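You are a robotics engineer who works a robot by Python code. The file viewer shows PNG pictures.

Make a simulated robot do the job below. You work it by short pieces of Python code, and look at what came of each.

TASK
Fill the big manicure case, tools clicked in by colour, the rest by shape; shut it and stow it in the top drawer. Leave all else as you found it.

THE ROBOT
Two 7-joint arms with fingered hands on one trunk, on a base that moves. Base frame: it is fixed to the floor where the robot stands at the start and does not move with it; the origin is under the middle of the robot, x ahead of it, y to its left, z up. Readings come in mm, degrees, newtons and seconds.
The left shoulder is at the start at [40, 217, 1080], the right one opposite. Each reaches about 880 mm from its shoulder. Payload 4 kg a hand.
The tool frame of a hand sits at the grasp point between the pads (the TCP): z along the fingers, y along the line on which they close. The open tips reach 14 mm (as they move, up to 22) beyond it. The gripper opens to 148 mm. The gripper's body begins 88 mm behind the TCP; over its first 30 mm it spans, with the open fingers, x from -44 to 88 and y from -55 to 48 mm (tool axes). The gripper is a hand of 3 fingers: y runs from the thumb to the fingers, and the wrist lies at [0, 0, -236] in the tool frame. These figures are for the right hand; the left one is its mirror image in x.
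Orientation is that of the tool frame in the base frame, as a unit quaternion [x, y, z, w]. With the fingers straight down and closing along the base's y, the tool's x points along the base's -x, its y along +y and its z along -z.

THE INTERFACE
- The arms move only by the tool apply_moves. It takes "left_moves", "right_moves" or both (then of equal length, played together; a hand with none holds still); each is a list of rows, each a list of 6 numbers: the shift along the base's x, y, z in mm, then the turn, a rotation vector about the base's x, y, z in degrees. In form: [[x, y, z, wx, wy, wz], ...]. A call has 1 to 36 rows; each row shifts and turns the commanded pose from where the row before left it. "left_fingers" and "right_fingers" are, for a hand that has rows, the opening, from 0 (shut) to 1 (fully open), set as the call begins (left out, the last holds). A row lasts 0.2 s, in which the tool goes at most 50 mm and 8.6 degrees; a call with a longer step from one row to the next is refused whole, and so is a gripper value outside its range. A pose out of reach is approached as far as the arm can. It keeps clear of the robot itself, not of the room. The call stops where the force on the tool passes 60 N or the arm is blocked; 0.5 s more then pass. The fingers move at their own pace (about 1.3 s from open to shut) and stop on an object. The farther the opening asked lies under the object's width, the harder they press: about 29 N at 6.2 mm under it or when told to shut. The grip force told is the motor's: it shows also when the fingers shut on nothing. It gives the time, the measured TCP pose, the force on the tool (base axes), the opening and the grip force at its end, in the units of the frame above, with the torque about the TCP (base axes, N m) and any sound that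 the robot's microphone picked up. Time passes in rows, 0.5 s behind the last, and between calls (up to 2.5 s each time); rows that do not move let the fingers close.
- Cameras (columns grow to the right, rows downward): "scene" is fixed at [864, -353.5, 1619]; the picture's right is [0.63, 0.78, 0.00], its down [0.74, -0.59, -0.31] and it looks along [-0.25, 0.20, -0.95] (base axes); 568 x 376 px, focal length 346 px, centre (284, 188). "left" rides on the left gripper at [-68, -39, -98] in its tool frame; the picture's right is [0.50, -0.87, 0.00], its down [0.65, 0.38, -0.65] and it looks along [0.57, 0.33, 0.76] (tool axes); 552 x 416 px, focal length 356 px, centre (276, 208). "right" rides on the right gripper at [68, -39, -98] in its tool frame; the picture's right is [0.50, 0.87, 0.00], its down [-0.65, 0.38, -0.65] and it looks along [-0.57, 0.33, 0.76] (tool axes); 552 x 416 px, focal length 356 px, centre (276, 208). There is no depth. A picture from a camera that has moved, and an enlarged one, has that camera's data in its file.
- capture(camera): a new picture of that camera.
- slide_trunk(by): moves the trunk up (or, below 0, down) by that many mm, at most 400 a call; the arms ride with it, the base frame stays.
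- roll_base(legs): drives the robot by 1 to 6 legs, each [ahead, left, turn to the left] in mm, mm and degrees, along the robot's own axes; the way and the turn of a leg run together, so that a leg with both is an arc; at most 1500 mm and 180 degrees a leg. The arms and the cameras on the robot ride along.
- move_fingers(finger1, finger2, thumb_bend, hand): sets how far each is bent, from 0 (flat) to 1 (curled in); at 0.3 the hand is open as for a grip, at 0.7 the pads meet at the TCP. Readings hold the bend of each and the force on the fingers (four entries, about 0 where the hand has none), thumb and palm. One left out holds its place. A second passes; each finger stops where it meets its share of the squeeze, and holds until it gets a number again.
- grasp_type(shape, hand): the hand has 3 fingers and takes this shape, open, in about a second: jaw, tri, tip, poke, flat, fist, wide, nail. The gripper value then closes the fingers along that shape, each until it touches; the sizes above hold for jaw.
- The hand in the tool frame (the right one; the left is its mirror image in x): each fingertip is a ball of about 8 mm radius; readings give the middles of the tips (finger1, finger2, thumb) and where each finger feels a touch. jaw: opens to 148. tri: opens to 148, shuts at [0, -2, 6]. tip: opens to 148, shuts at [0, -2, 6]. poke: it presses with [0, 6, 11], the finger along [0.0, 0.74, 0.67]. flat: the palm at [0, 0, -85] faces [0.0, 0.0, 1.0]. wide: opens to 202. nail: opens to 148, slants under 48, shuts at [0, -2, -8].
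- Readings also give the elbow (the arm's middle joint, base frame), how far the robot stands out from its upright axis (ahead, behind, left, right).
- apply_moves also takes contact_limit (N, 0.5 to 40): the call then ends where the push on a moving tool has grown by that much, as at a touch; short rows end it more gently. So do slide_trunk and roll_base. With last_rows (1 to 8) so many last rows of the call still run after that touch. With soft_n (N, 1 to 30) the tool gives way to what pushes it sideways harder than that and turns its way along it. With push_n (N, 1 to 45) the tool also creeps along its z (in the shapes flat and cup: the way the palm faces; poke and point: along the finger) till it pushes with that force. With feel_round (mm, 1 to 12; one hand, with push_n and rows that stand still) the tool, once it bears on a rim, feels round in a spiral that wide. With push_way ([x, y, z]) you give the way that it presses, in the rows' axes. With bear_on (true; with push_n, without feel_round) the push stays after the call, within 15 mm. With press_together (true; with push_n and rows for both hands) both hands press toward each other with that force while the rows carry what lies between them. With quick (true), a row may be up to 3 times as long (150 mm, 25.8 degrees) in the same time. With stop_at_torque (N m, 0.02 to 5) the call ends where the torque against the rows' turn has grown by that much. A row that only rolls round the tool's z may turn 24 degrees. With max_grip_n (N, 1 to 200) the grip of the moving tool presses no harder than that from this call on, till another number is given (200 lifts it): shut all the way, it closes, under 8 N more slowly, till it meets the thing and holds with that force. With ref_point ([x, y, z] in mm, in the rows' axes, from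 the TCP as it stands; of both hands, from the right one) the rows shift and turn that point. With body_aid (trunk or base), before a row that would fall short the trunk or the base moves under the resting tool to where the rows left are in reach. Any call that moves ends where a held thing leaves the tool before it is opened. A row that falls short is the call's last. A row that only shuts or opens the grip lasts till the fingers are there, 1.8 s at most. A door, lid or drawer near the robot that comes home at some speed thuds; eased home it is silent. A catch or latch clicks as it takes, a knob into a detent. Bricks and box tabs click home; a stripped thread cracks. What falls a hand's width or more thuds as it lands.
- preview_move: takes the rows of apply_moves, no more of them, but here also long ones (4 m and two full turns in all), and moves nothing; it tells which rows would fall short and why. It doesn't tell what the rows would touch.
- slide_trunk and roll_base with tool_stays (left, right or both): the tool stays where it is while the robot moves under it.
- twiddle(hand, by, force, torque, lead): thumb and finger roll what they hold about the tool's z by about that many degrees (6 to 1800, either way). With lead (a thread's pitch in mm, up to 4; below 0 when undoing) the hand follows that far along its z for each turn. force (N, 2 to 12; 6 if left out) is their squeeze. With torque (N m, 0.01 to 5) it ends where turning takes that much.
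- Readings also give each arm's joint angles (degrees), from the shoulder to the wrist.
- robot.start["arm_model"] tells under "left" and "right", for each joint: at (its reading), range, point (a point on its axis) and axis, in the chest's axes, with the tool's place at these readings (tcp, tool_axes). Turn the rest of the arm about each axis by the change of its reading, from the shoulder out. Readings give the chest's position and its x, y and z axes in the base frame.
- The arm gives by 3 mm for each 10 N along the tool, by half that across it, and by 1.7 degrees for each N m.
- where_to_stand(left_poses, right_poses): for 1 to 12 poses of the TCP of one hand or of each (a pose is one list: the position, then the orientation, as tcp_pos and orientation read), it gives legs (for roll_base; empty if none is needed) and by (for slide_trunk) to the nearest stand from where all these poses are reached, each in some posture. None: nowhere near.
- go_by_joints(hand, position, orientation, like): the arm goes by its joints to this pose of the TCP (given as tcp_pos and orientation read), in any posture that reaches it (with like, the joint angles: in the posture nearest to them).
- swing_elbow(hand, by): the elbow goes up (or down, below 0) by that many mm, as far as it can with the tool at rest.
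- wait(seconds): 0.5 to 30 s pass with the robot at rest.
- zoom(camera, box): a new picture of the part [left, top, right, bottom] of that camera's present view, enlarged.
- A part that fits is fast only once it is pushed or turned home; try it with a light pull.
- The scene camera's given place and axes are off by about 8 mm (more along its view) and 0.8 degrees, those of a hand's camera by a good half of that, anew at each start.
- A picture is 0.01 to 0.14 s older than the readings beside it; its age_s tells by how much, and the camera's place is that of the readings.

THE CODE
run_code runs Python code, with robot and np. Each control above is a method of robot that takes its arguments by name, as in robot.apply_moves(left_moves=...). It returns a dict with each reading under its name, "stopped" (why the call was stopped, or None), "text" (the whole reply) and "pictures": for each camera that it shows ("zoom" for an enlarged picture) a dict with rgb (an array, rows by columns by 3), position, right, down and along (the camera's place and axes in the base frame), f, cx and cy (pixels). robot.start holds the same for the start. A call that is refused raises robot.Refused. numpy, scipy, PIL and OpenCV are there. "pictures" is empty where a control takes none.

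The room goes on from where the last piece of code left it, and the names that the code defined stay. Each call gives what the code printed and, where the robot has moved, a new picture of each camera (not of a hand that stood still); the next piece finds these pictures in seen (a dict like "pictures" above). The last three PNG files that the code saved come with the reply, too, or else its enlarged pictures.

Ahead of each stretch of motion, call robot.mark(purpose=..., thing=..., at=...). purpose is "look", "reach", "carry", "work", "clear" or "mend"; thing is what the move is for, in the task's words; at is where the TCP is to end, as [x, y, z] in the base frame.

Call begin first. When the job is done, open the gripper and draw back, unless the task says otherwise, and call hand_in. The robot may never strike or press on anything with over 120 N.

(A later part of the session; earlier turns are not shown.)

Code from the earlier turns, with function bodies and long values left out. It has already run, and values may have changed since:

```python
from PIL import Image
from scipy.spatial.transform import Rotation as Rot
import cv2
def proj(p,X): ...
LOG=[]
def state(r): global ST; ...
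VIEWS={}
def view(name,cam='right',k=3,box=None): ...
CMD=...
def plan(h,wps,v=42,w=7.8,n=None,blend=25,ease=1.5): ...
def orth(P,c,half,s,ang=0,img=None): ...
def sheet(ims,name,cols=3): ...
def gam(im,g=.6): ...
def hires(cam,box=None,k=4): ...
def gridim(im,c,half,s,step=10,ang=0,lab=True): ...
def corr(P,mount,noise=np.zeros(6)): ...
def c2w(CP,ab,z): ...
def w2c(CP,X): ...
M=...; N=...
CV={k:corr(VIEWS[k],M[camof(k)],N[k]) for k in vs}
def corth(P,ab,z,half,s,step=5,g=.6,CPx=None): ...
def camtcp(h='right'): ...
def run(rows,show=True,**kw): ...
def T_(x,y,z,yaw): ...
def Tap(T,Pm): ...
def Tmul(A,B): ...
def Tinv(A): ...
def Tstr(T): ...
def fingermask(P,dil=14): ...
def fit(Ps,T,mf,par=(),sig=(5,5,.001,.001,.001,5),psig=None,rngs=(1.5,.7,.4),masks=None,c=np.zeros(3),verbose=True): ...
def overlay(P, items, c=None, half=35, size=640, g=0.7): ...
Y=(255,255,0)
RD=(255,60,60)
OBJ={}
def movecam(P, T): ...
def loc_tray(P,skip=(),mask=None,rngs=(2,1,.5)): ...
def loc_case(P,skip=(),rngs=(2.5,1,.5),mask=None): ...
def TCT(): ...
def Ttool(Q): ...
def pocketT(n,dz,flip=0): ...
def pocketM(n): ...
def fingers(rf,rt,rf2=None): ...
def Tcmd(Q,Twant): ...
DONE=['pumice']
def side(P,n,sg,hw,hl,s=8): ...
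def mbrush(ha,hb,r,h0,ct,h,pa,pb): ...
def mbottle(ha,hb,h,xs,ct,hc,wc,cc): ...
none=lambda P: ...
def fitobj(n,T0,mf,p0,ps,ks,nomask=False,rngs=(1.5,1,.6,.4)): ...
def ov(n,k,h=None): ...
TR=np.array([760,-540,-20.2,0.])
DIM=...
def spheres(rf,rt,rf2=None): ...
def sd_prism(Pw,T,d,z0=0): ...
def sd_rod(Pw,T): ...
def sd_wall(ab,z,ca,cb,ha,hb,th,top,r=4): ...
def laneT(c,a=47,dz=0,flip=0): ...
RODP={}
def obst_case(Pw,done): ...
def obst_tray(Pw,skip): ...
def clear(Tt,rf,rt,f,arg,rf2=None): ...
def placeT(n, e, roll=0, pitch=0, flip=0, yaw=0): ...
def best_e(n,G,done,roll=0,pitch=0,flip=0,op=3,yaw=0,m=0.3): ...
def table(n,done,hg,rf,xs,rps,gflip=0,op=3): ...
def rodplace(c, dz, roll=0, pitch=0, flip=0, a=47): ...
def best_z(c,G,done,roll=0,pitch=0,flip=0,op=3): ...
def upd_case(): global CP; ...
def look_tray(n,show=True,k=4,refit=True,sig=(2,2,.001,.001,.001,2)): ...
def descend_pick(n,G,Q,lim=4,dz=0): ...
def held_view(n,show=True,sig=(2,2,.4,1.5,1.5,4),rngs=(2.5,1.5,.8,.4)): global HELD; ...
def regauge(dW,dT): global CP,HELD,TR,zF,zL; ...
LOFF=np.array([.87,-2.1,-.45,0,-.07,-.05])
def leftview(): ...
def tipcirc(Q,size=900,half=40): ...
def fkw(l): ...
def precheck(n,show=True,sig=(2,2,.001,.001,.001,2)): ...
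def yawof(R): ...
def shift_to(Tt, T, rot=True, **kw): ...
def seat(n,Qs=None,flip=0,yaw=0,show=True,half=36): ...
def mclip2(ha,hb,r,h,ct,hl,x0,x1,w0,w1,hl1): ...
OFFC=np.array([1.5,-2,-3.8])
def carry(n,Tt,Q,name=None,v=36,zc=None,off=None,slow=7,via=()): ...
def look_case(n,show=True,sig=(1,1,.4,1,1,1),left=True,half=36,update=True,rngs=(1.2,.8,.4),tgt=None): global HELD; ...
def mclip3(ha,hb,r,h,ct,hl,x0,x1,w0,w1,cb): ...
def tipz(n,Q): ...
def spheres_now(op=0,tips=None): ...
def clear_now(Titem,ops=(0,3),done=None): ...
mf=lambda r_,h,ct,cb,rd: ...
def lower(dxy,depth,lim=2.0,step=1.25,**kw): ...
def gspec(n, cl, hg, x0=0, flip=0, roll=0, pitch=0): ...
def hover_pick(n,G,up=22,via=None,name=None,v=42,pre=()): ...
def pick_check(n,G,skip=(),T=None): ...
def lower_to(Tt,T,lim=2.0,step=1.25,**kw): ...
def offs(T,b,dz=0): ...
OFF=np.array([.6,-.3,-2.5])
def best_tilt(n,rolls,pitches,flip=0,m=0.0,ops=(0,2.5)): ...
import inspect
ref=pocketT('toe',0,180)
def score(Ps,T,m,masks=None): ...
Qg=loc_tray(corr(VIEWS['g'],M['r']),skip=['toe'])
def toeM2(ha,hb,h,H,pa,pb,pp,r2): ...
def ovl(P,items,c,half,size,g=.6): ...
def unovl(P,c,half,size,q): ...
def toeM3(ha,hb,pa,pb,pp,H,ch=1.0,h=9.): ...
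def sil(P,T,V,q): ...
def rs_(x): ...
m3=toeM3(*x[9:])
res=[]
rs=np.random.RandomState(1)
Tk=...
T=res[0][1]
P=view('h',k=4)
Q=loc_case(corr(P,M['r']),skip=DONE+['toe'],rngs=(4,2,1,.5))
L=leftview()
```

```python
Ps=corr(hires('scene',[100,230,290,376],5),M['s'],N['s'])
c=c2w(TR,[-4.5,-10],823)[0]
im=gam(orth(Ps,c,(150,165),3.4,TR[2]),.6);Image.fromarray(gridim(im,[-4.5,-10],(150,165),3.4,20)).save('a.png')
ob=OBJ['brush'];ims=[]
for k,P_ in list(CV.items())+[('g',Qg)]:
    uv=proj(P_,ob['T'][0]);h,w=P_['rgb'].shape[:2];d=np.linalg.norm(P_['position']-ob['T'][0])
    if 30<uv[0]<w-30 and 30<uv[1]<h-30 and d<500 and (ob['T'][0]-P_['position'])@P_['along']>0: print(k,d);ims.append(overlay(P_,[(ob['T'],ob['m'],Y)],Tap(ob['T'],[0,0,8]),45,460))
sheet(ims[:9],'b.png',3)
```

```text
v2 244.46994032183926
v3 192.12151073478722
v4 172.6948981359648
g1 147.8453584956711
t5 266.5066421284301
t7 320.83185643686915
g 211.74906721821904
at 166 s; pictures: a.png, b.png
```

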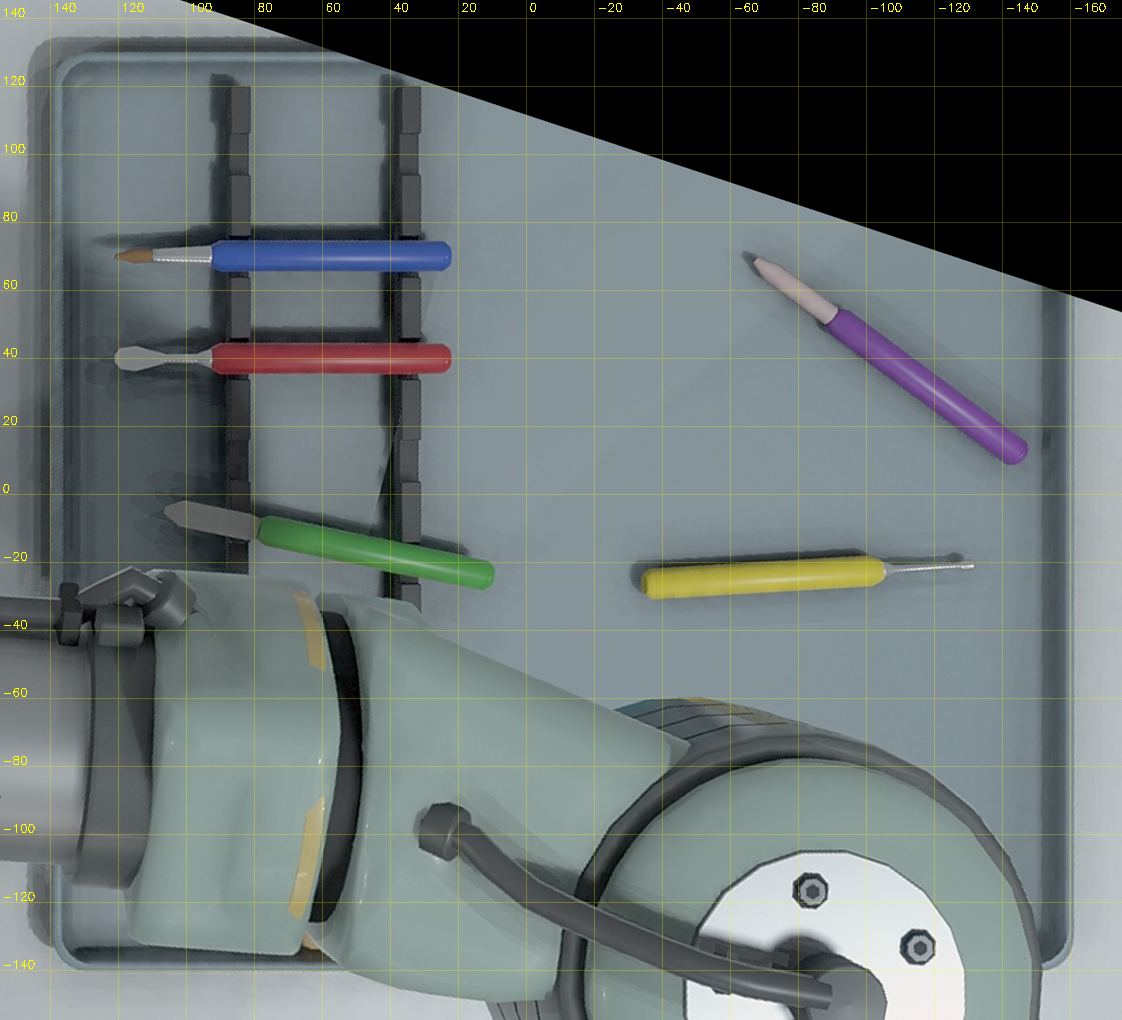

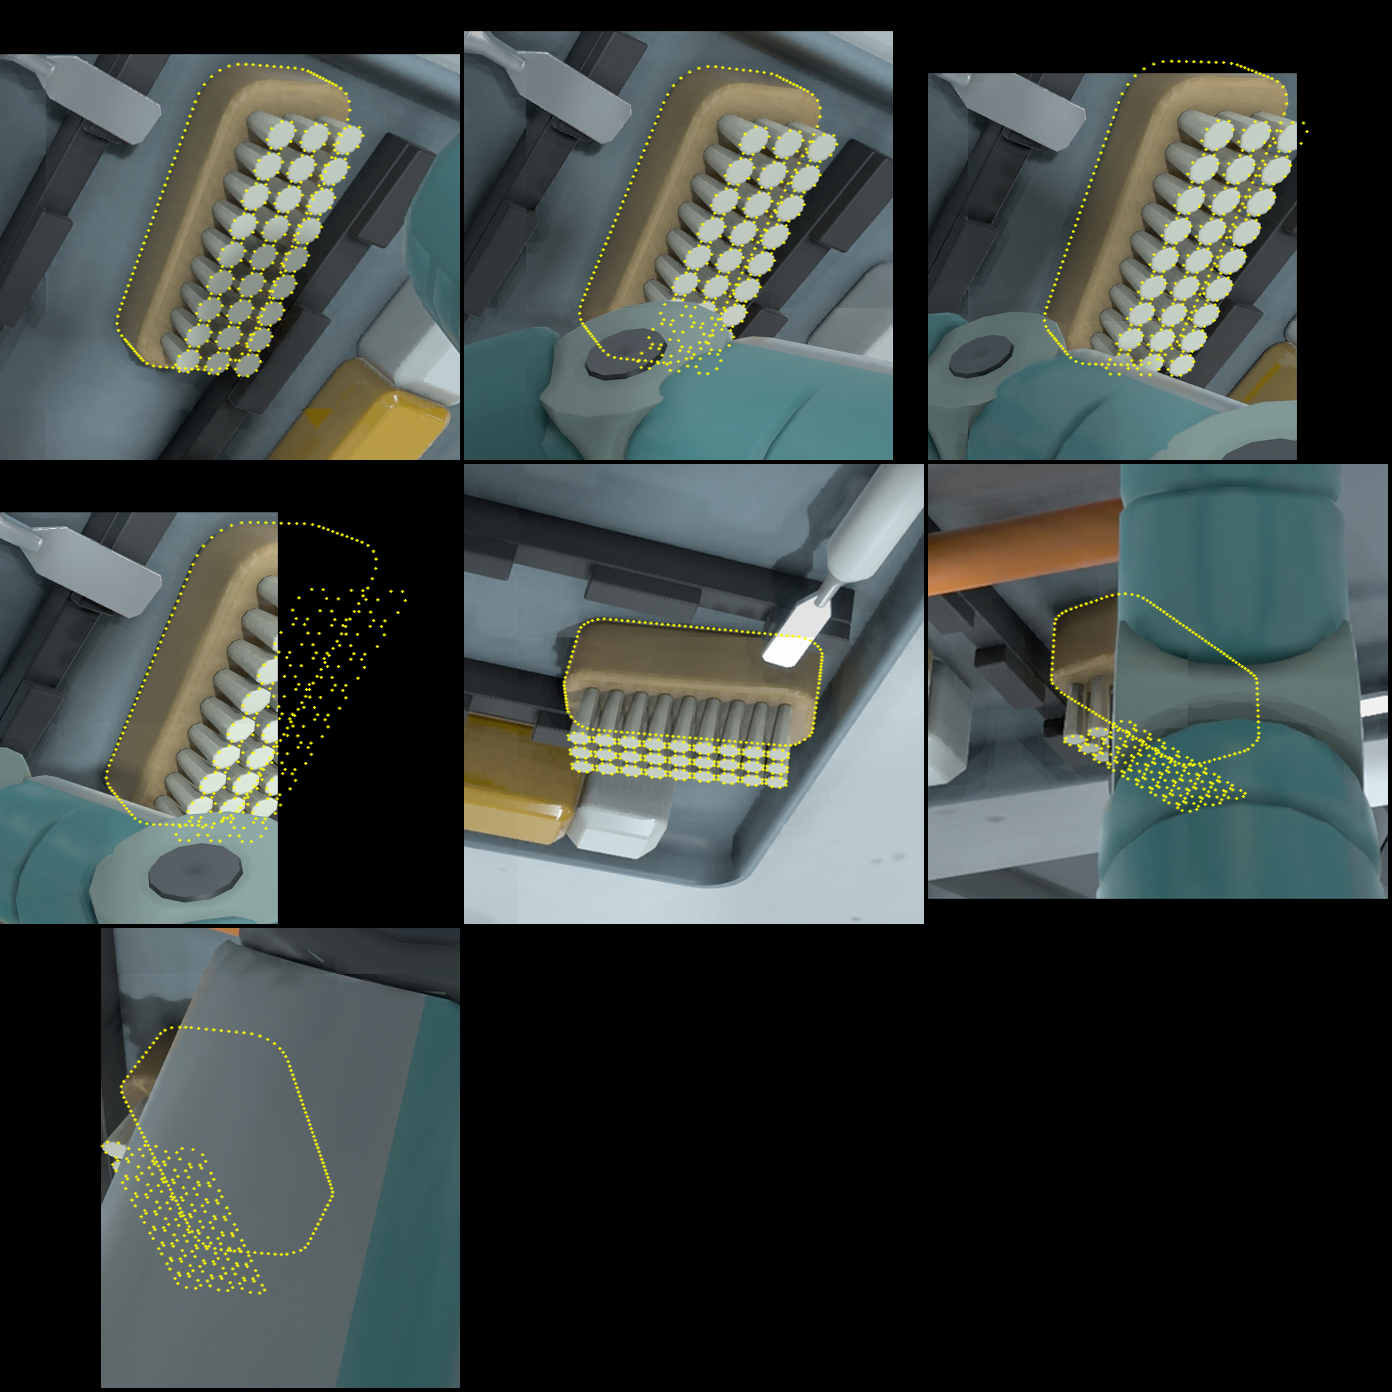

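```python
for hg in(0,1):
  for x0 in(0,1,2):
    G=gspec('rod',3,hg,x0);print('hg',hg,'x0',x0,np.round(G[1:],1),end=' ');pick_check('red',G)
G=gspec('rod',3,1,1)
for roll in(0,8,12,15,18,22):
    print(roll,[(a,best_z_) for a in(47,) for best_z_ in [best_z('red',G,DONE,roll)]],best_z('red',G,DONE,-roll))
print(OBJ['red']['m'][0][0],[ (k,V.min(0).round(1).tolist(),V.max(0).round(1).tolist()) for k,V in OBJ['red']['m']])
```

```text
hg 0 x0 0 [10.1 14.5 19.3] red hand yaw 70 open [(-4.9, 'rail35'), (-2.9, 'rail85'), (0.3, 'blue')] shut [(1.6, 'rail35'), (3.4, 'rail85'), (3.1, 'floor')]
hg 0 x0 1 [10.1 14.5 19.3] red hand yaw 70 open [(-4.1, 'rail35'), (-3.8, 'rail85'), (0.3, 'blue')] shut [(2.3, 'rail35'), (2.6, 'rail85'), (3.1, 'floor')]
hg 0 x0 2 [10.1 14.5 19.3] red hand yaw 70 open [(-3.2, 'rail35'), (-4.6, 'rail85'), (0.3, 'blue')] shut [(3.1, 'rail35'), (1.8, 'rail85'), (3.1, 'floor')]
hg 1 x0 0 [10.1 14.5 19.3] red hand yaw 70 open [(-4.2, 'rail35'), (-2.4, 'rail85'), (0.7, 'blue')] shut [(2.1, 'rail35'), (4.0, 'rail85'), (4.1, 'floor')]
hg 1 x0 1 [10.1 14.5 19.3] red hand yaw 70 open [(-3.5, 'rail35'), (-3.2, 'rail85'), (0.7, 'blue')] shut [(2.9, 'rail35'), (3.3, 'rail85'), (4.1, 'floor')]
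hg 1 x0 2 [10.1 14.5 19.3] red hand yaw 70 open [(-2.7, 'rail35'), (-4.0, 'rail85'), (0.7, 'blue')] shut [(3.7, 'rail35'), (2.4, 'rail85'), (4.1, 'floor')]
0 [(47, (19.0, 'wall'))] (19.0, 'wall')
8 [(47, (17.0, 'wall'))] (21.0, 'wall')
12 [(47, (16.0, 'wall'))] None
15 [(47, (15.0, 'wall'))] None
18 [(47, (15.5, 'clip'))] None
22 [(47, (16.5, 'clip'))] None
hull [('hull', [-34.2, -4.6, -4.6], [34.2, 4.6, 4.6])]
at 166 s; pictures: none, as the robot has not moved
```

```python
def grod(rf,hg,x0,cf=2.2,ct=2.5,flip=0,roll=0,pitch=0):
    # rf: contact radius of the fingers; returns (tool in rod, rf, rt, rf_open, rt_open)
    y0=rf/2+1-4.5-5.9;rt=-y0+4.5+5.7
    R=Rot.from_euler('ZYX',[flip,0,0],degrees=True)*Rot.from_euler('XY',[roll,pitch],degrees=True)*Rot.from_quat([0,1,0,0])
    return (np.array([x0,0,hg])-R.apply([0,y0,6.2]),R),rf,rt,rf+2*cf,rt+ct
def chk(n,G,skip=(),T=None):
    Tt=Tmul(OBJ[n]['T'] if T is None else T,G[0]);print(n,'yaw %.0f'%yawof(Tt[1]),np.round(G[1:],1),'open',clear(Tt,G[3],G[4],obst_tray,[n,*skip]),'shut',clear(Tt,G[1],G[2],obst_tray,[n,*skip]))
for hg in(1,2,3):
    for rf in(10,11.5): chk('red',grod(rf,hg,1.2))
for hg in(1,2,3):
    G=grod(10.5,hg,1.2)
    for a in(47,55,59,65):
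        out=[]
        for roll in(0,10,15,20):
            for dz in np.arange(0,22,.5):
                Tt=Tmul(rodplace('red',dz,roll,0,0,a),G[0]);cc=clear(Tt,G[1]+3,G[2]+2,obst_case,DONE)+clear(Tt,G[1],G[2],obst_case,DONE)
                if min(cc)[0]>=0: out.append((roll,float(dz),min(cc)[1]));break
        print(hg,a,out)
```

```text
red yaw 70 [10.  14.6 14.4 17.1] open [(0.1, 'rail35'), (0.1, 'rail85'), (2.8, 'blue')] shut [(3.2, 'rail35'), (3.2, 'rail85'), (4.1, 'floor')]
red yaw 70 [11.5 13.8 15.9 16.4] open [(-0.9, 'rail35'), (-0.9, 'rail85'), (2.8, 'blue')] shut [(2.1, 'rail35'), (2.1, 'rail85'), (4.1, 'floor')]
red yaw 70 [10.  14.6 14.4 17.1] open [(0.7, 'rail35'), (0.7, 'rail85'), (3.2, 'blue')] shut [(3.7, 'rail35'), (3.7, 'rail85'), (5.1, 'floor')]
red yaw 70 [11.5 13.8 15.9 16.4] open [(-0.4, 'rail35'), (-0.4, 'rail85'), (3.2, 'blue')] shut [(2.6, 'rail35'), (2.6, 'rail85'), (5.1, 'floor')]
red yaw 70 [10.  14.6 14.4 17.1] open [(1.2, 'rail35'), (1.2, 'rail85'), (3.7, 'blue')] shut [(4.3, 'rail35'), (4.3, 'rail85'), (5.9, 'blue')]
red yaw 70 [11.5 13.8 15.9 16.4] open [(0.1, 'rail35'), (0.1, 'rail85'), (3.7, 'blue')] shut [(3.3, 'rail35'), (3.2, 'rail85'), (5.9, 'blue')]
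1 47 [(0, 19.0, 'wall'), (10, 16.0, 'wall'), (15, 15.0, 'wall'), (20, 15.0, 'clip')]
1 55 [(0, 19.0, 'wall'), (10, 16.0, 'wall'), (15, 15.0, 'wall'), (20, 14.0, 'wall')]
1 59 [(0, 19.0, 'wall'), (10, 16.0, 'wall'), (15, 15.0, 'wall'), (20, 14.0, 'wall')]
1 65 [(0, 19.0, 'wall'), (10, 16.0, 'wall'), (15, 15.0, 'wall'), (20, 14.0, 'clip')]
2 47 [(0, 18.0, 'wall'), (10, 15.0, 'wall'), (15, 14.0, 'wall'), (20, 14.5, 'clip')]
2 55 [(0, 18.0, 'wall'), (10, 15.0, 'wall'), (15, 14.0, 'wall'), (20, 12.5, 'wall')]
2 59 [(0, 18.0, 'wall'), (10, 15.0, 'wall'), (15, 14.0, 'wall'), (20, 12.5, 'wall')]
2 65 [(0, 18.0, 'wall'), (10, 15.0, 'wall'), (15, 14.0, 'wall'), (20, 13.0, 'clip')]
3 47 [(0, 17.0, 'wall'), (10, 14.0, 'wall'), (15, 13.0, 'wall'), (20, 13.5, 'clip')]
3 55 [(0, 17.0, 'wall'), (10, 14.0, 'wall'), (15, 13.0, 'wall'), (20, 11.5, 'wall')]
3 59 [(0, 17.0, 'wall'), (10, 14.0, 'wall'), (15, 13.0, 'wall'), (20, 11.5, 'wall')]
3 65 [(0, 17.0, 'wall'), (10, 14.0, 'wall'), (15, 13.0, 'wall'), (20, 12.5, 'clip')]
at 166 s; pictures: none, as the robot has not moved
```

```python
def bz(c,G,roll,flip,a=47,done=None,pitch=0):
    done=DONE if done is None else done
    for dz in np.arange(0,22,.5):
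        Tt=Tmul(rodplace(c,dz,roll,pitch,flip,a),G[0]);cc=clear(Tt,G[1]+3,G[2]+2,obst_case,done)+clear(Tt,G[1],G[2],obst_case,done)
        if min(cc)[0]>=0: return (roll,float(dz),min(cc)[1])
for hg in(1,2,3):
    G=grod(10,hg,1.2)
    for a in(47,53,59):
        print(hg,a,'red180',[bz('red',G,r_,180,a) for r_ in(0,10,15,20,25)],'\n      green',[bz('green',G,r_,0,a) for r_ in(-10,0,10)])
im=corth(Q,[60,0],820,(62,108),5,10)
Pl=view('lw','left',k=3);Lw=loc_case(corr(Pl,M['l'],LOFF*[1,1,1,0,0,0]),mask=fingermask(Pl,4),skip=DONE,rngs=(3,1.5,.7))
Image.fromarray(gam(Lw['rgb'],.7)).save('a.png')
```

```text
1 47 red180 [(0, 18.5, 'wall'), (10, 16.0, 'wall'), (15, 15.0, 'wall'), (20, 14.5, 'clip'), (25, 15.0, 'clip')] 
      green [(-10, 12.5, 'clip'), (0, 10.5, 'clip'), (10, 13.0, 'clip')]
1 53 red180 [(0, 18.5, 'wall'), (10, 16.0, 'wall'), (15, 15.0, 'clip'), (20, 16.0, 'clip'), (25, 17.0, 'clip')] 
      green [(-10, 14.0, 'clip'), (0, 11.5, 'clip'), (10, 11.5, 'clip')]
1 59 red180 [(0, 18.5, 'wall'), (10, 16.0, 'wall'), (15, 15.0, 'wall'), (20, 16.0, 'clip'), (25, 17.0, 'clip')] 
      green [(-10, 13.5, 'clip'), (0, 11.0, 'clip'), (10, 9.5, 'clip')]
2 47 red180 [(0, 17.5, 'wall'), (10, 15.0, 'wall'), (15, 14.0, 'wall'), (20, 13.5, 'clip'), (25, 14.5, 'clip')] 
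      green [(-10, 11.5, 'clip'), (0, 9.5, 'clip'), (10, 12.0, 'clip')]
2 53 red180 [(0, 17.5, 'wall'), (10, 15.0, 'wall'), (15, 14.0, 'clip'), (20, 15.5, 'clip'), (25, 16.5, 'clip')] 
      green [(-10, 13.0, 'clip'), (0, 10.5, 'clip'), (10, 10.5, 'clip')]
2 59 red180 [(0, 17.5, 'wall'), (10, 15.0, 'wall'), (15, 14.0, 'wall'), (20, 15.0, 'clip'), (25, 16.5, 'clip')] 
      green [(-10, 12.5, 'clip'), (0, 10.0, 'clip'), (10, 8.5, 'clip')]
3 47 red180 [(0, 16.5, 'wall'), (10, 14.0, 'wall'), (15, 13.0, 'wall'), (20, 13.0, 'clip'), (25, 14.0, 'clip')] 
      green [(-10, 10.5, 'clip'), (0, 8.5, 'clip'), (10, 11.0, 'clip')]
3 53 red180 [(0, 16.5, 'wall'), (10, 14.0, 'wall'), (15, 13.0, 'clip'), (20, 14.5, 'clip'), (25, 15.5, 'clip')] 
      green [(-10, 12.0, 'clip'), (0, 9.5, 'clip'), (10, 10.0, 'clip')]
3 59 red180 [(0, 16.5, 'wall'), (10, 14.0, 'wall'), (15, 13.0, 'clip'), (20, 14.5, 'clip'), (25, 15.5, 'clip')] 
      green [(-10, 11.5, 'clip'), (0, 9.0, 'clip'), (10, 8.0, 'clip')]
loc case [-2.65  1.08  0.27] [ 0.    0.07 -0.08] n 509 med 0.16
at 166 s; pictures: a.png
```

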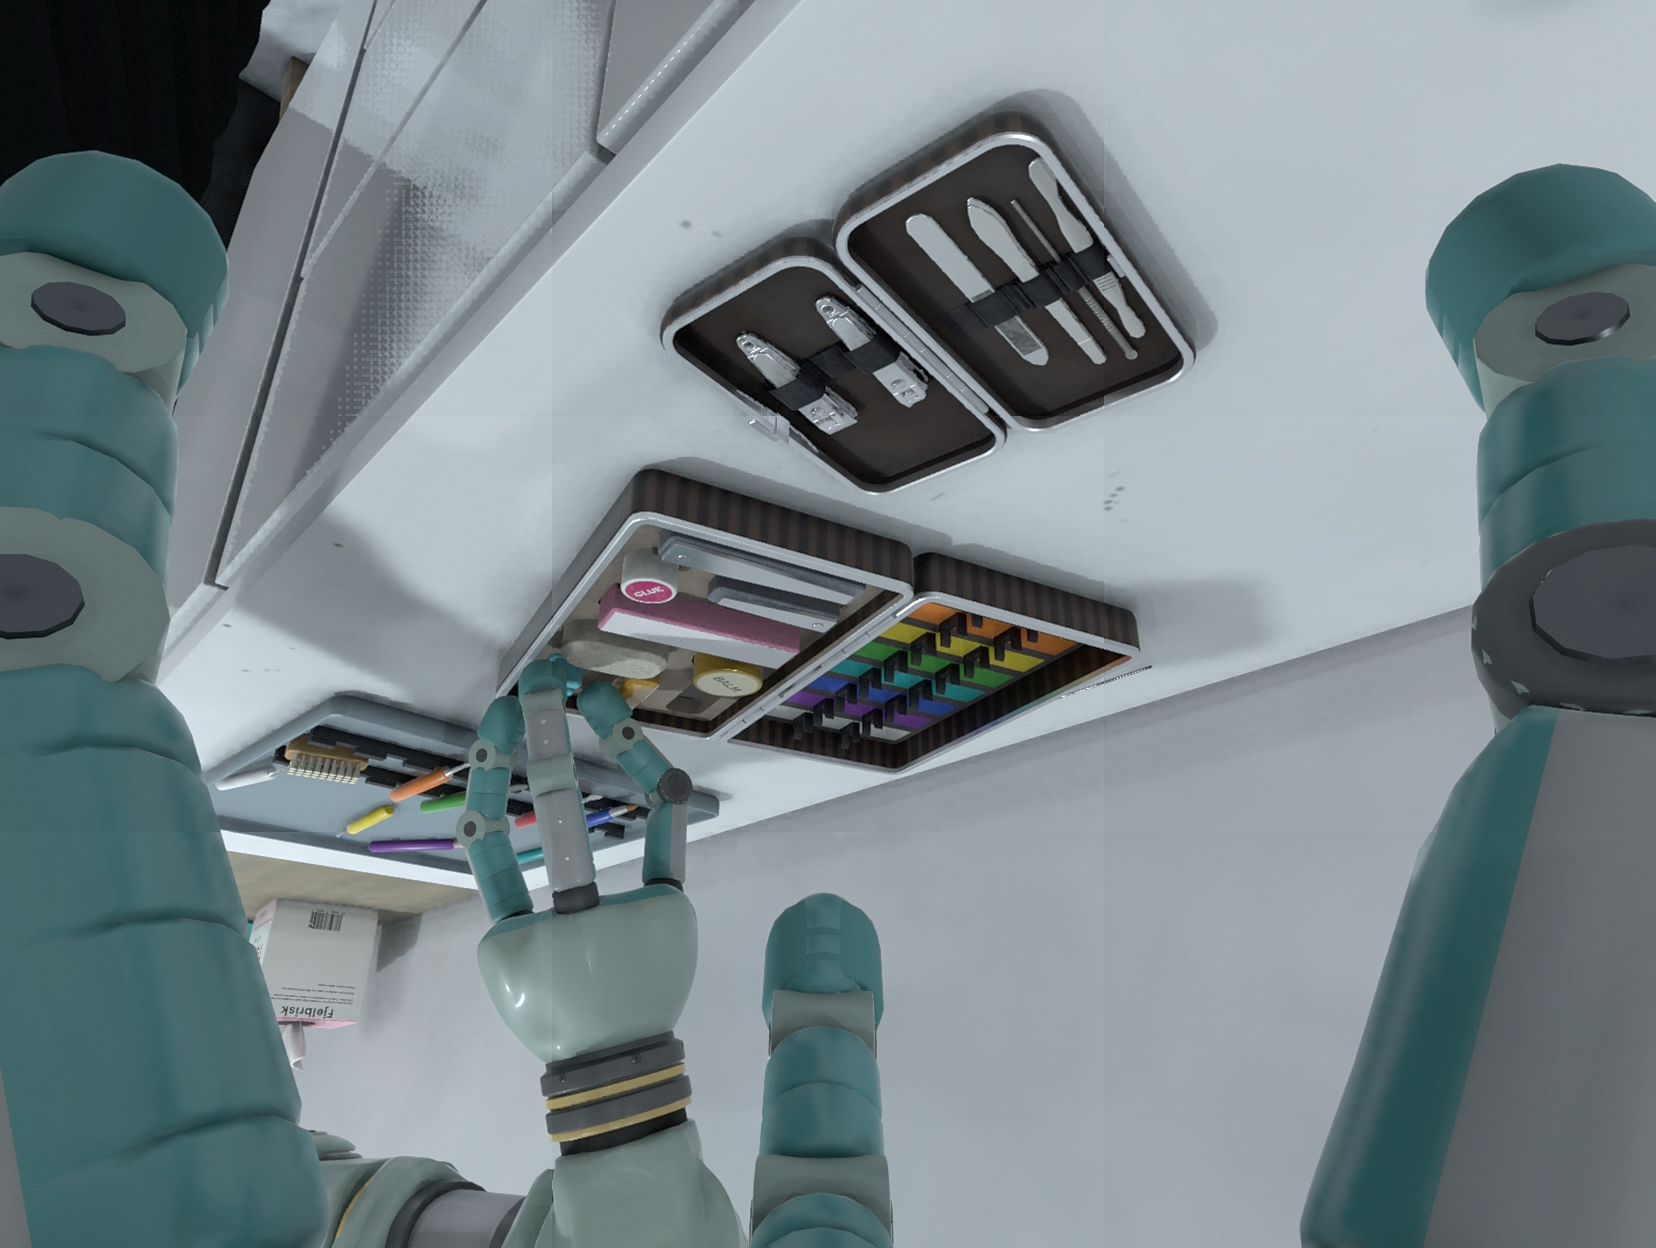

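```python
def hover_rod(n,G,up=20,name=None,v=42,pre=(),via=(),zc=878,**kw):
    Tt=Tmul(OBJ[n]['T'],G[0]);p=Tt[0]-OFF;p0=CMD['right'][0]
    robot.mark(purpose='reach',thing=name or n+' tool',at=p.tolist())
    zc=max(zc,p[2]+up+12)
    wps=list(pre)+([([p0[0],p0[1],zc],None)] if not pre else [])+list(via)+[([p[0],p[1],zc],Tt[1]),(p+[0,0,up+4],Tt[1])]
    rows=np.r_[plan('right',wps,v=v,blend=20,ease=2),[[0,0,-2.5,0,0,0],[0,0,-1.5,0,0,0]]]
    return run({'right':rows},**kw)
G=grod(11.3,2.2,1.2,cf=1.95,ct=1.3);chk('blue',G)
hover_rod('blue',G,up=17)
upd_case();Q=look_tray('blue')
```

```text
blue yaw 70 [11.3 14.  15.2 15.2] open [(0.0, 'rail35'), (0.1, 'rail85'), (5.5, 'floor')] shut [(2.7, 'rail35'), (2.7, 'rail85'), (5.5, 'floor')]
right t 169.3 tcp [ 846.95 -506.54  853.  ] err [ 1.66 -1.09 -3.63] rot [ 0.37  0.32 -0.11] F [0.2, -0.2, 0.1] gap 21.9 grip 0.0 stopped None
   tips [[18.6, 11.3, 6.3], [-19.6, 11.1, 6.2], [-0.3, -21.5, 5.0]] ff [0.1, 0.0, 0.0, 0.0, 0.1, 0.0]
case [ 872.24 -192.62   -3.76] moved [-0.01  0.   -0.  ] n 892 med 0.05
loc tray [ 0.34 -1.5   0.74] [-0.   -0.11 -0.1 ]
tool-cmd [ 1.68 -2.62 -2.85]
fit [ 849.01 -508.13  828.74] ypr [69.82  0.04 -0.02] d [0.01 0.05 0.   0.   0.   0.07] par [] n 151 med 0.02
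at 169 s; pictures: scene, right, a.png
```

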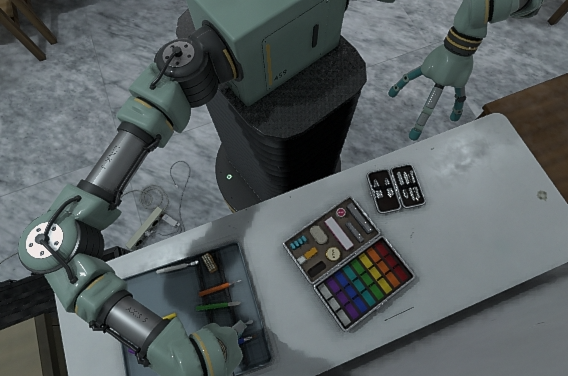

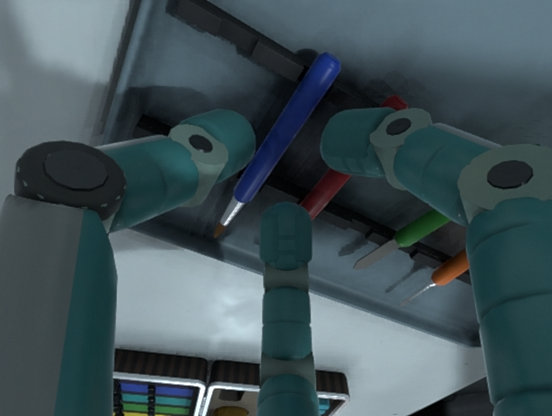

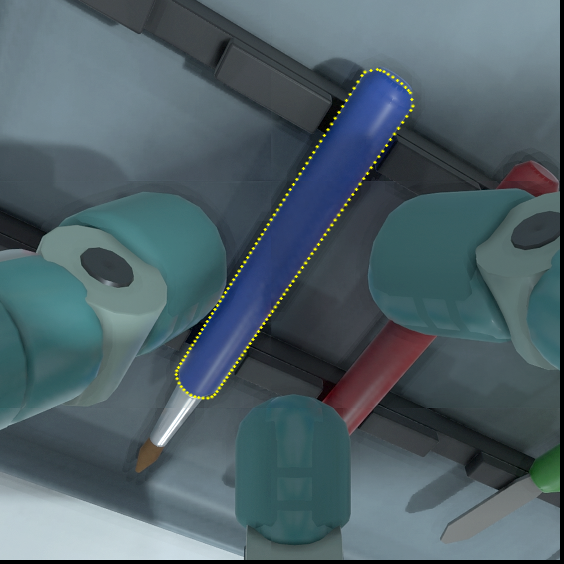

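```python
def descend_rod(n,G,Q,lim=4,dz=0,r=None):
    Tt=Tmul(OBJ[n]['T'],G[0]);p,R=Tcmd(Q,Tt);p[2]+=dz;p0=CMD['right'][0]
    rows=plan('right',[([p[0],p[1],p0[2]-4],R),(p,R)],v=5,w=4,blend=2,ease=0)
    kw={} if r is None else dict(right_fingers=float(2*(r-8)/148))
    return run({'right':rows},contact_limit=lim,max_grip_n=8,**kw)
descend_rod('blue',G,Q,r=15.2)
Q=precheck('blue')
```

```text
right t 170.7 tcp [ 846.62 -502.91  836.79] err [ 2.41  0.17 -3.2 ] rot [ 0.43 -0.09  0.02] F [0.0, 0.1, 0.1] gap 14.5 grip 0.0 stopped None
   tips [[12.6, 6.7, 6.3], [-13.3, 7.8, 6.3], [-0.6, -15.4, 4.7]] ff [0.0, 0.1, 0.0, 0.0, 0.1, 0.0]
loc tray [ 0.19 -1.36  1.53] [ 0.1  -0.11  0.01]
fit [ 848.9  -508.11  828.74] ypr [69.86  0.04 -0.02] d [-0.11  0.02  0.    0.   -0.    0.04] par [] n 103 med 0.02
tool-cmd [ 2.43 -1.35 -1.76] tips in thing [[-9.9, 10.0, 3.1], [16.0, 11.1, 3.2], [3.3, -12.1, 4.9]]
at 171 s; pictures: scene, right, a.png
```

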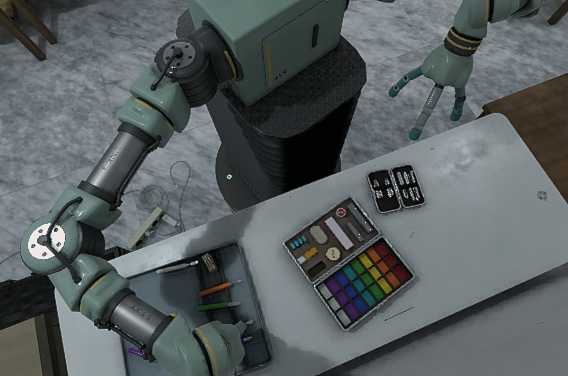

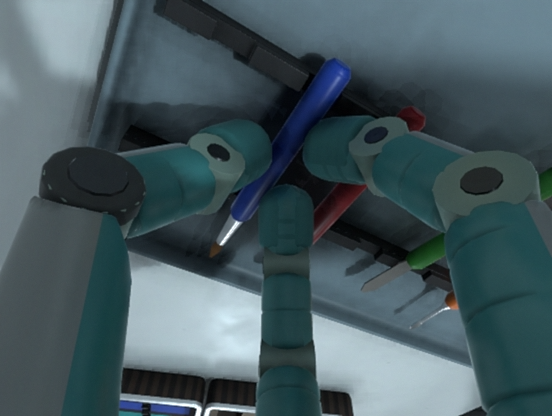

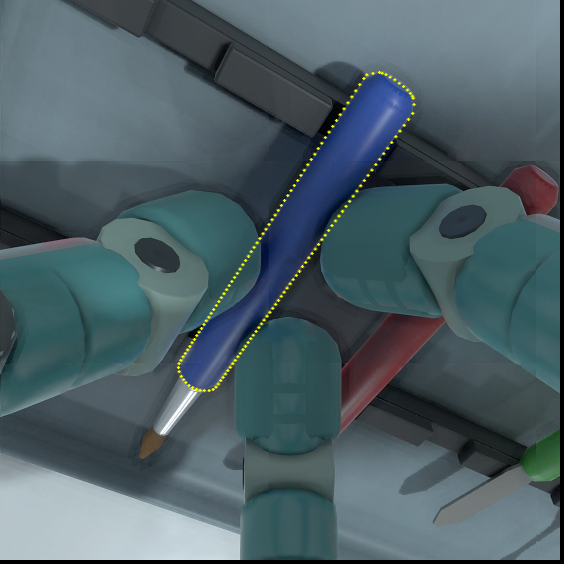

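```python
run({'right':[[-1.0,-.9,-1.2,0,0,0],[-.3,-.4,-1.0,0,0,0]]},contact_limit=4)
fingers(G[1]-3.5,G[2]-3.5)
Q=held_view('blue',sig=(2,2,1,.1,1.5,4))
```

```text
right t 171.4 tcp [ 845.01 -505.04  835.05] err [ 2.1  -0.66 -2.74] rot [ 0.45  0.03 -0.13] F [-0.3, -0.4, 1.2] gap 14.5 grip 0.0 stopped None
   tips [[12.6, 6.7, 6.3], [-13.3, 7.8, 6.3], [-0.6, -15.4, 4.7]] ff [0.1, 0.1, 0.1, 0.1, 0.2, 0.1]
right t 172.6 tcp [ 845.5  -504.03  836.8 ] err [ 2.59  0.35 -0.99] rot [ 0.51 -0.08 -0.2 ] F [-0.07, -0.12, 1.75] gap 6.7 grip 4.8 stopped None
   tips [[10.9, 6.3, 8.3], [-11.2, 6.0, 8.4], [0.2, -13.4, 7.7]] ff [2.7, 2.2, 0.0, 0.0, 5.3, 0.1]
  >> right_touch: [[10.5, 1.3, 10.9], [-10.1, 1.0, 10.6], [0.0, -8.7, 9.4]]
loc tray [-0.34 -0.91  1.06] [ 0.1  -0.02 -0.06]
fit [ 847.64 -506.98  828.34] ypr [69.56  0.19  0.37] d [-1.25  1.13 -0.4  -0.01  0.42 -0.3 ] par [] n 98 med 0.04
in tool [ 0.86 -2.98  9.42] ypr [-179.88   -0.35 -179.16] tips in thing [[-10.1, 9.3, 0.9], [12.0, 9.0, 1.0], [0.7, -10.4, 1.9]]
at 173 s; pictures: scene, right, a.png
```

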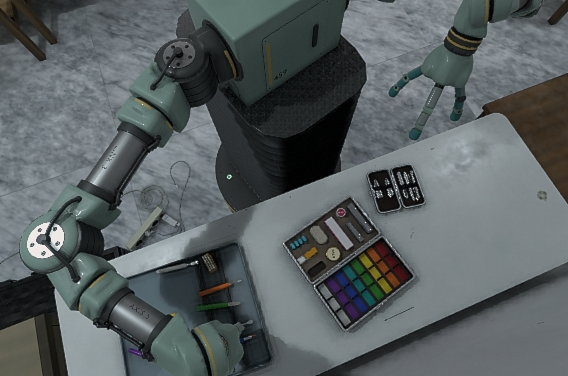

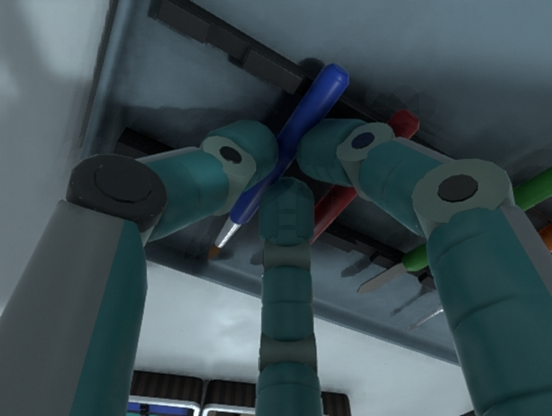

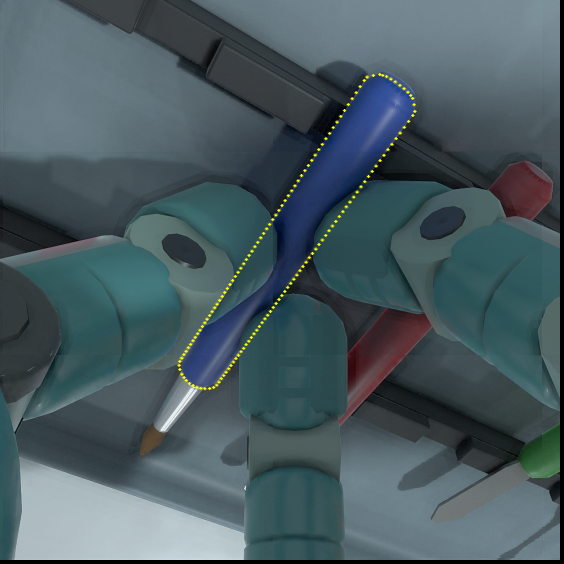

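```python
print(OFFC,[(dz,clear_now(rodplace('blue',dz),(0,2.5))) for dz in(8,9,10,11)])
Tt=rodplace('blue',14)
carry('blue',Tt,Q,'blue tool',off=np.array([2.5,-1.5,-4.3]),zc=880)
Q,T=look_case('blue',sig=(1.5,1.5,1.5,2,2,2),rngs=(2,1.2,.8,.4),half=45,tgt=Tt)
```

```text
[ 1.5 -2.  -3.8] [(8, [(-0.1, 'clip'), (4.4, 'clip'), (-0.8, 'clip')]), (9, [(0.5, 'clip'), (4.8, 'clip'), (0.0, 'clip')]), (10, [(1.1, 'clip'), (5.3, 'clip'), (0.9, 'clip')]), (11, [(1.9, 'clip'), (5.8, 'clip'), (1.7, 'clip')])]
right t 173.8 tcp [ 846.91 -499.65  862.49] err [0. 0. 0.] rot [0. 0. 0.] F [0.4, -0.2, -0.5] gap 2.5 grip 0.0 stopped stopped in row 4 (right hand): the held thing left the tool; the commanded pose is now the measured one
   tips [[7.6, 3.9, 6.0], [-6.7, 3.7, 5.1], [-0.9, -11.7, 5.9]] ff [0.0, 0.1, 0.0, 0.0, 0.0, 0.0]
  >> stopped in row 4 (right hand): the held thing left the tool; the commanded pose is now the measured one
loc case [-0.5  -0.43 -0.89] [-0.01 -0.07  0.08] n 276 med 0.04
tool-cmd [-0.52 -0.39 -0.86]
loc case [0.22 0.83 0.22] [-0.   -0.15 -0.  ] n 605 med 0.10
carried [ -50.01 -274.95   29.98] ypr [71.82  0.02  0.58] 
seen    [ -49.94 -274.05   29.23] ypr [72.67 -1.4   0.4 ]
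target  [ 0.  0. 14.] ypr [0. 0. 0.]
at 174 s; pictures: scene, right, a.png
```

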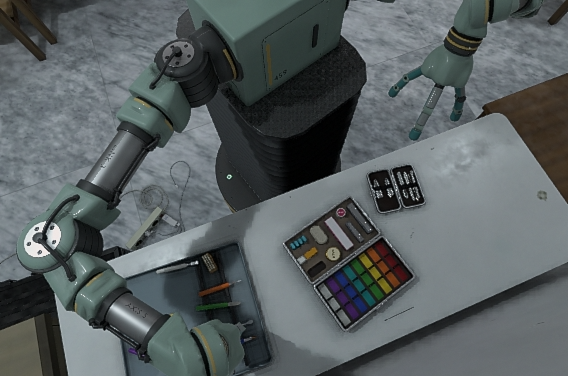

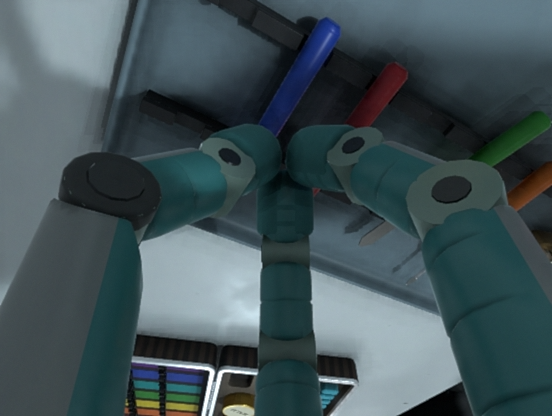

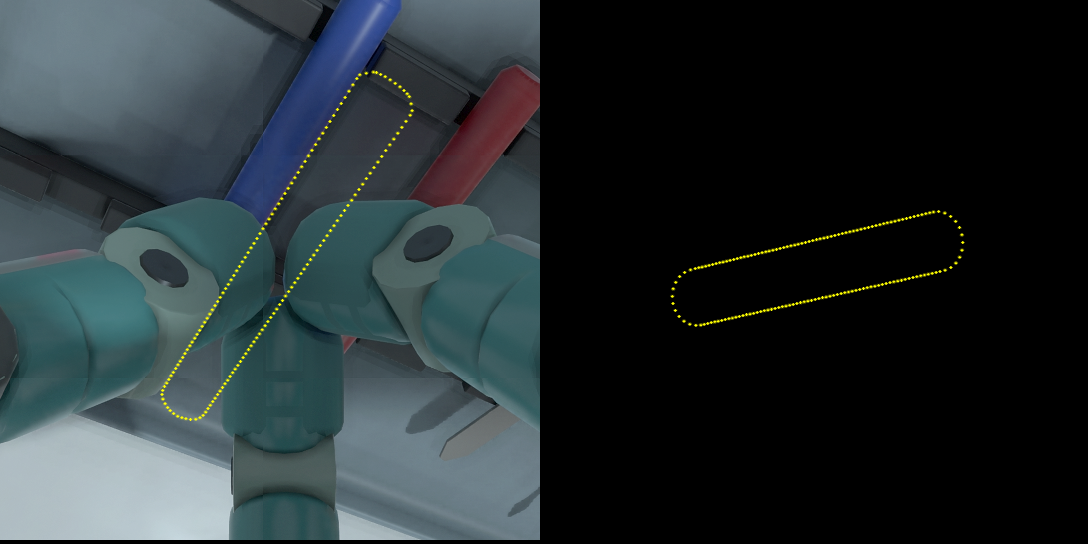

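```python
OBJ['blue']['on']=1
Pg=VIEWS['g'];Qg=loc_tray(corr(Pg,M['r']),skip=['blue'])
def sph(c,r):
    u=np.random.RandomState(0).randn(600,3);u/=np.linalg.norm(u,axis=1)[:,None];return ('hull',np.array(c)+r*u)
Tt_=Ttool(Qg);tips=Pg['tips']
touch=np.array([[10.5, 1.3, 10.9], [-10.1, 1.0, 10.6], [0.0, -8.7, 9.4]])
im=overlay(Qg,[(Tt_,[sph(t,6) for t in tips],Y),(Tt_,[sph(t,.5) for t in np.r_[tips,touch]],RD),(OBJ['blue']['T'],OBJ['blue']['m'],(0,255,0))],Tap(Tt_,[0,-3,9]),28,900)
Image.fromarray(im).save('a.png')
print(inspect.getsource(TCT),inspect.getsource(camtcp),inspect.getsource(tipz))
Q=look_tray('blue',show=False)
Image.fromarray(overlay(Q,[(OBJ['blue']['T'],OBJ['blue']['m'],Y),(Ttool(Q),[sph(t,6) for t in ST['right_fingertips']],RD)],Tap(OBJ['blue']['T'],[0,0,10]),55,900)).save('b.png')
```

```text
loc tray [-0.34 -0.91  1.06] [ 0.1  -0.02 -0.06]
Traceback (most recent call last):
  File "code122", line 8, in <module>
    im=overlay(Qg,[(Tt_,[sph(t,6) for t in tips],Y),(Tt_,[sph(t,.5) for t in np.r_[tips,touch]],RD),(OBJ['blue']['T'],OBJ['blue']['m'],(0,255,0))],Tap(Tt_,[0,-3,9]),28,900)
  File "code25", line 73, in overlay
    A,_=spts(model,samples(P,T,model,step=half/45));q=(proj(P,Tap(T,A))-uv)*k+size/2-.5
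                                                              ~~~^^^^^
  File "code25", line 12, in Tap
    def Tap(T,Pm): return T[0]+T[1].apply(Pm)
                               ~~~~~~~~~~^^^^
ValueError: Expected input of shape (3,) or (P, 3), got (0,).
at 174 s; pictures: none, as the robot has not moved
```

```python
def marks(P,im,c,half,pts,rad,col):
    size=im.shape[0];uv=proj(P,c);sc=P['f']/np.linalg.norm(c-P['position']);k=size/(2*half*sc)
    for p in pts:
        q=(proj(P,p)-uv)*k+size/2-.5;cv2.circle(im,(int(q[0]),int(q[1])),rad,col,-1)
    return im
c_=Tap(Tt_,[0,-3,9])
im=overlay(Qg,[(Tt_,[sph(t,6) for t in tips],Y),(OBJ['blue']['T'],OBJ['blue']['m'],(0,255,0))],c_,28,900)
marks(Qg,im,c_,28,Tap(Tt_,tips),4,(255,255,0));marks(Qg,im,c_,28,Tap(Tt_,touch),4,(255,0,0))
Image.fromarray(im).save('a.png')
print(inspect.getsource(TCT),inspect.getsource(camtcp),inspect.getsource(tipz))
Q=look_tray('blue',show=False)
Image.fromarray(overlay(Q,[(OBJ['blue']['T'],OBJ['blue']['m'],Y),(Ttool(Q),[sph(t,6) for t in ST['right_fingertips']],RD)],Tap(OBJ['blue']['T'],[0,0,10]),55,900)).save('b.png')
```

```text
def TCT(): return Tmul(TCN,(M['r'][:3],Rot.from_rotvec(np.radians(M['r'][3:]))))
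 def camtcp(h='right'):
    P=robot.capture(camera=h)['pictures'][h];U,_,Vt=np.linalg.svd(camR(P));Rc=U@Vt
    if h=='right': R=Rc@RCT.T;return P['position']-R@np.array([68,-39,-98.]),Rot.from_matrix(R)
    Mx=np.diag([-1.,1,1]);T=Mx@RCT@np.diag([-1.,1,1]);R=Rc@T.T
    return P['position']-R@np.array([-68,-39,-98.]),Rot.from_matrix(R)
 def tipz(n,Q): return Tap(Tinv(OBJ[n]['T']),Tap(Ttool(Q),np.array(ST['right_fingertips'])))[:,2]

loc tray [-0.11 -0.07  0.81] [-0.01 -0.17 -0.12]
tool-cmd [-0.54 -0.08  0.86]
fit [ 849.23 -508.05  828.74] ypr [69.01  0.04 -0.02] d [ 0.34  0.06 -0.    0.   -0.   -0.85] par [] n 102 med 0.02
at 174 s; pictures: a.png, b.png
```

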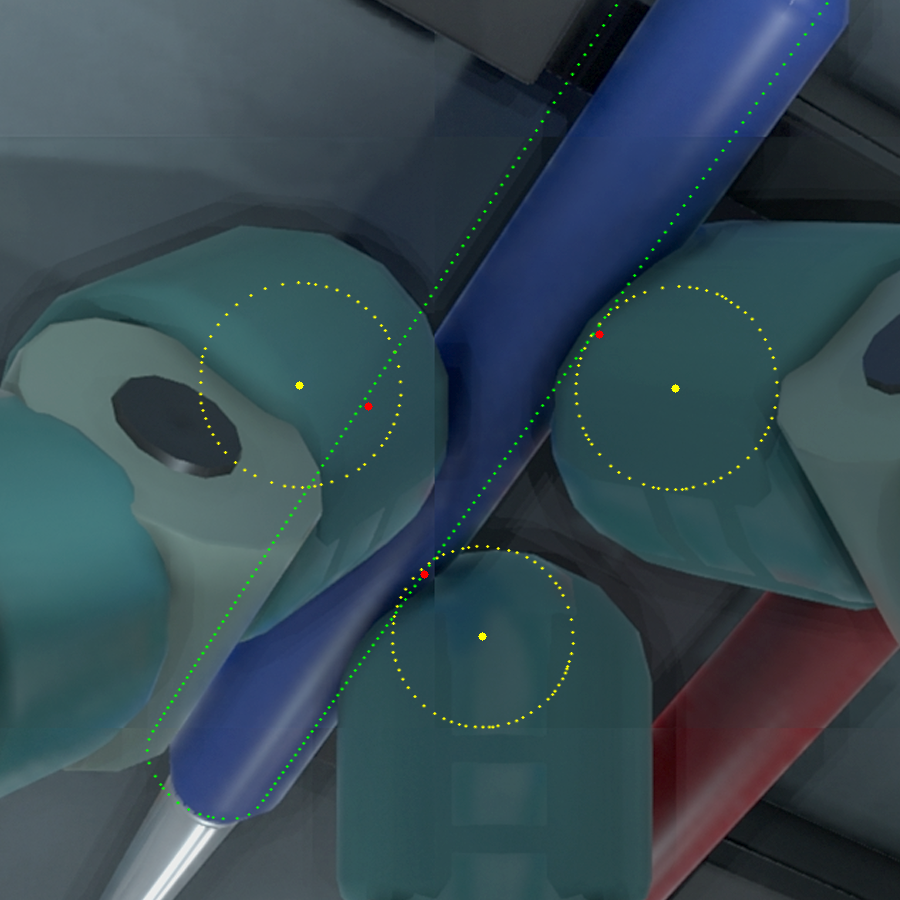

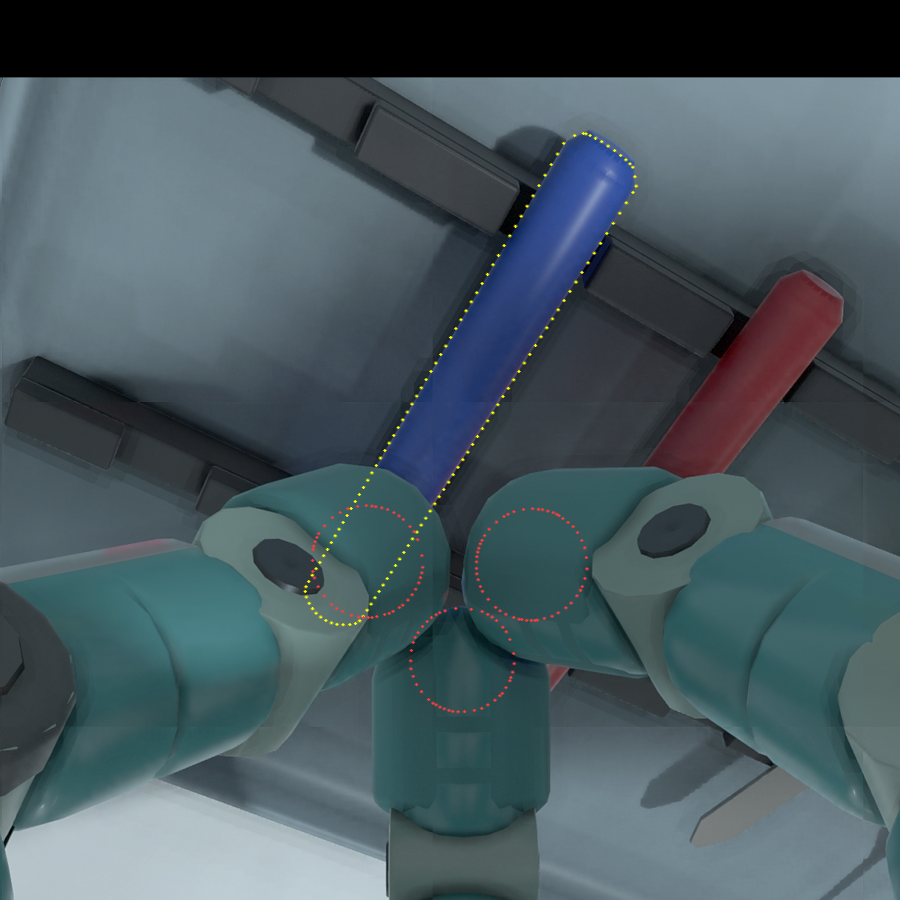

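```python
print(type(LOG),len(LOG),[k for k in LOG[-1].keys()][:40])
rr=[r for r in LOG if abs(r.get('time',r.get('t',0))-165.8)<.3]
r=rr[-1];print(r['right_tcp_pos'],r['right_orientation'],r['right_fingertips'])
Tk=(np.array(r['right_tcp_pos'])+[1.13,-1.31,-1.22],Rot.from_quat(r['right_orientation']))
ims=[]
for b in(0,3.3):
    ims.append(overlay(Lw,[(Tk,[sph(np.array(t)-[0,0,b],8) for t in r['right_fingertips']],Y)],Tap(Tk,[0,0,-5]),42,700))
sheet(ims,'a.png',2)
print(Tap(Tinv(Tk),Lw['position']))
```

```text
<class 'list'> 89 ['stopped', 'text', 'time_s', 'left_tcp_pos', 'left_orientation', 'left_contact_force', 'left_moment', 'left_finger_gap', 'left_grip_force', 'left_shape', 'left_bend', 'left_finger forces', 'left_fingertips', 'left_joint angles', 'left_elbow', 'right_tcp_pos', 'right_orientation', 'right_contact_force', 'right_moment', 'right_finger_gap', 'right_grip_force', 'right_shape', 'right_bend', 'right_finger forces', 'right_fingertips', 'right_joint angles', 'right_elbow', "right joints allow a turn about the tool's z of", 'trunk travel left (down, up)', 'robot x, y, heading', 'stands out', 'chest position', 'chest axes', 'stopped in row 4 (right hand)']
Traceback (most recent call last):
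  File "code124", line 4, in <module>
    r=rr[-1];print(r['right_tcp_pos'],r['right_orientation'],r['right_fingertips'])
      ~~^^^^
IndexError: list index out of range
at 174 s; pictures: none, as the robot has not moved
```

```python
rr=[r for r in LOG if abs(r['time_s']-165.8)<.3]
r=rr[-1];print(r['right_tcp_pos'],r['right_orientation'],r['right_fingertips'])
Tk=(np.array(r['right_tcp_pos'])+[1.13,-1.31,-1.22],Rot.from_quat(r['right_orientation']))
Lk=movecam(Lw,T_(0,0,0,0))
ims=[]
for b in(0,3.3):
    ims.append(overlay(Lw,[(Tk,[sph(np.array(t)-[0,0,b],8) for t in r['right_fingertips']],Y),(pocketT('toe',-7.5,180),OBJ['toe']['m'][1:2],RD),(pocketT('pumice',-7.5),OBJ['pumice']['m'],RD)],Tap(Tk,[0,0,-5]),42,700))
sheet(ims,'a.png',2)
print(Tap(Tinv(Tk),Lw['position']))
for r in LOG:
    if r['stopped']: print(round(r['time_s'],1),np.round(r['right_tcp_pos'],1),r['right_contact_force'],r['stopped'][:90])
```

```text
[772.5, -252.6, 845.2] [-0.641, 0.755, 0.088, -0.106] [[19.5, 10.3, 8.2], [-21.4, 12.5, 8.1], [-0.3, -21.5, 5.0]]
[-449.81  209.2  -150.37]
21.3 [ 773.5 -244.3  888.6] [0.0, -1.1, -0.2] stopped in row 13 (right hand): the held thing left the tool; the commanded pose is now th
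30.8 [ 789.2 -204.4  842.8] [-0.9, 0.7, 0.7] stopped in row 6 (right hand): the force on the tool changed by as much as was asked; the 
51.1 [ 877.5 -502.8  864.8] [0.0, -0.7, -0.3] stopped in row 4 (right hand): the held thing left the tool; the commanded pose is now the
53.7 [ 878.9 -506.2  850.4] [0.4, -0.4, -0.7] stopped in row 10 (right hand): the force on the tool changed by as much as was asked; the
173.8 [ 846.4 -500.1  862.8] [0.4, -0.2, -0.5] stopped in row 4 (right hand): the held thing left the tool; the commanded pose is now the
at 174 s; pictures: a.png
```

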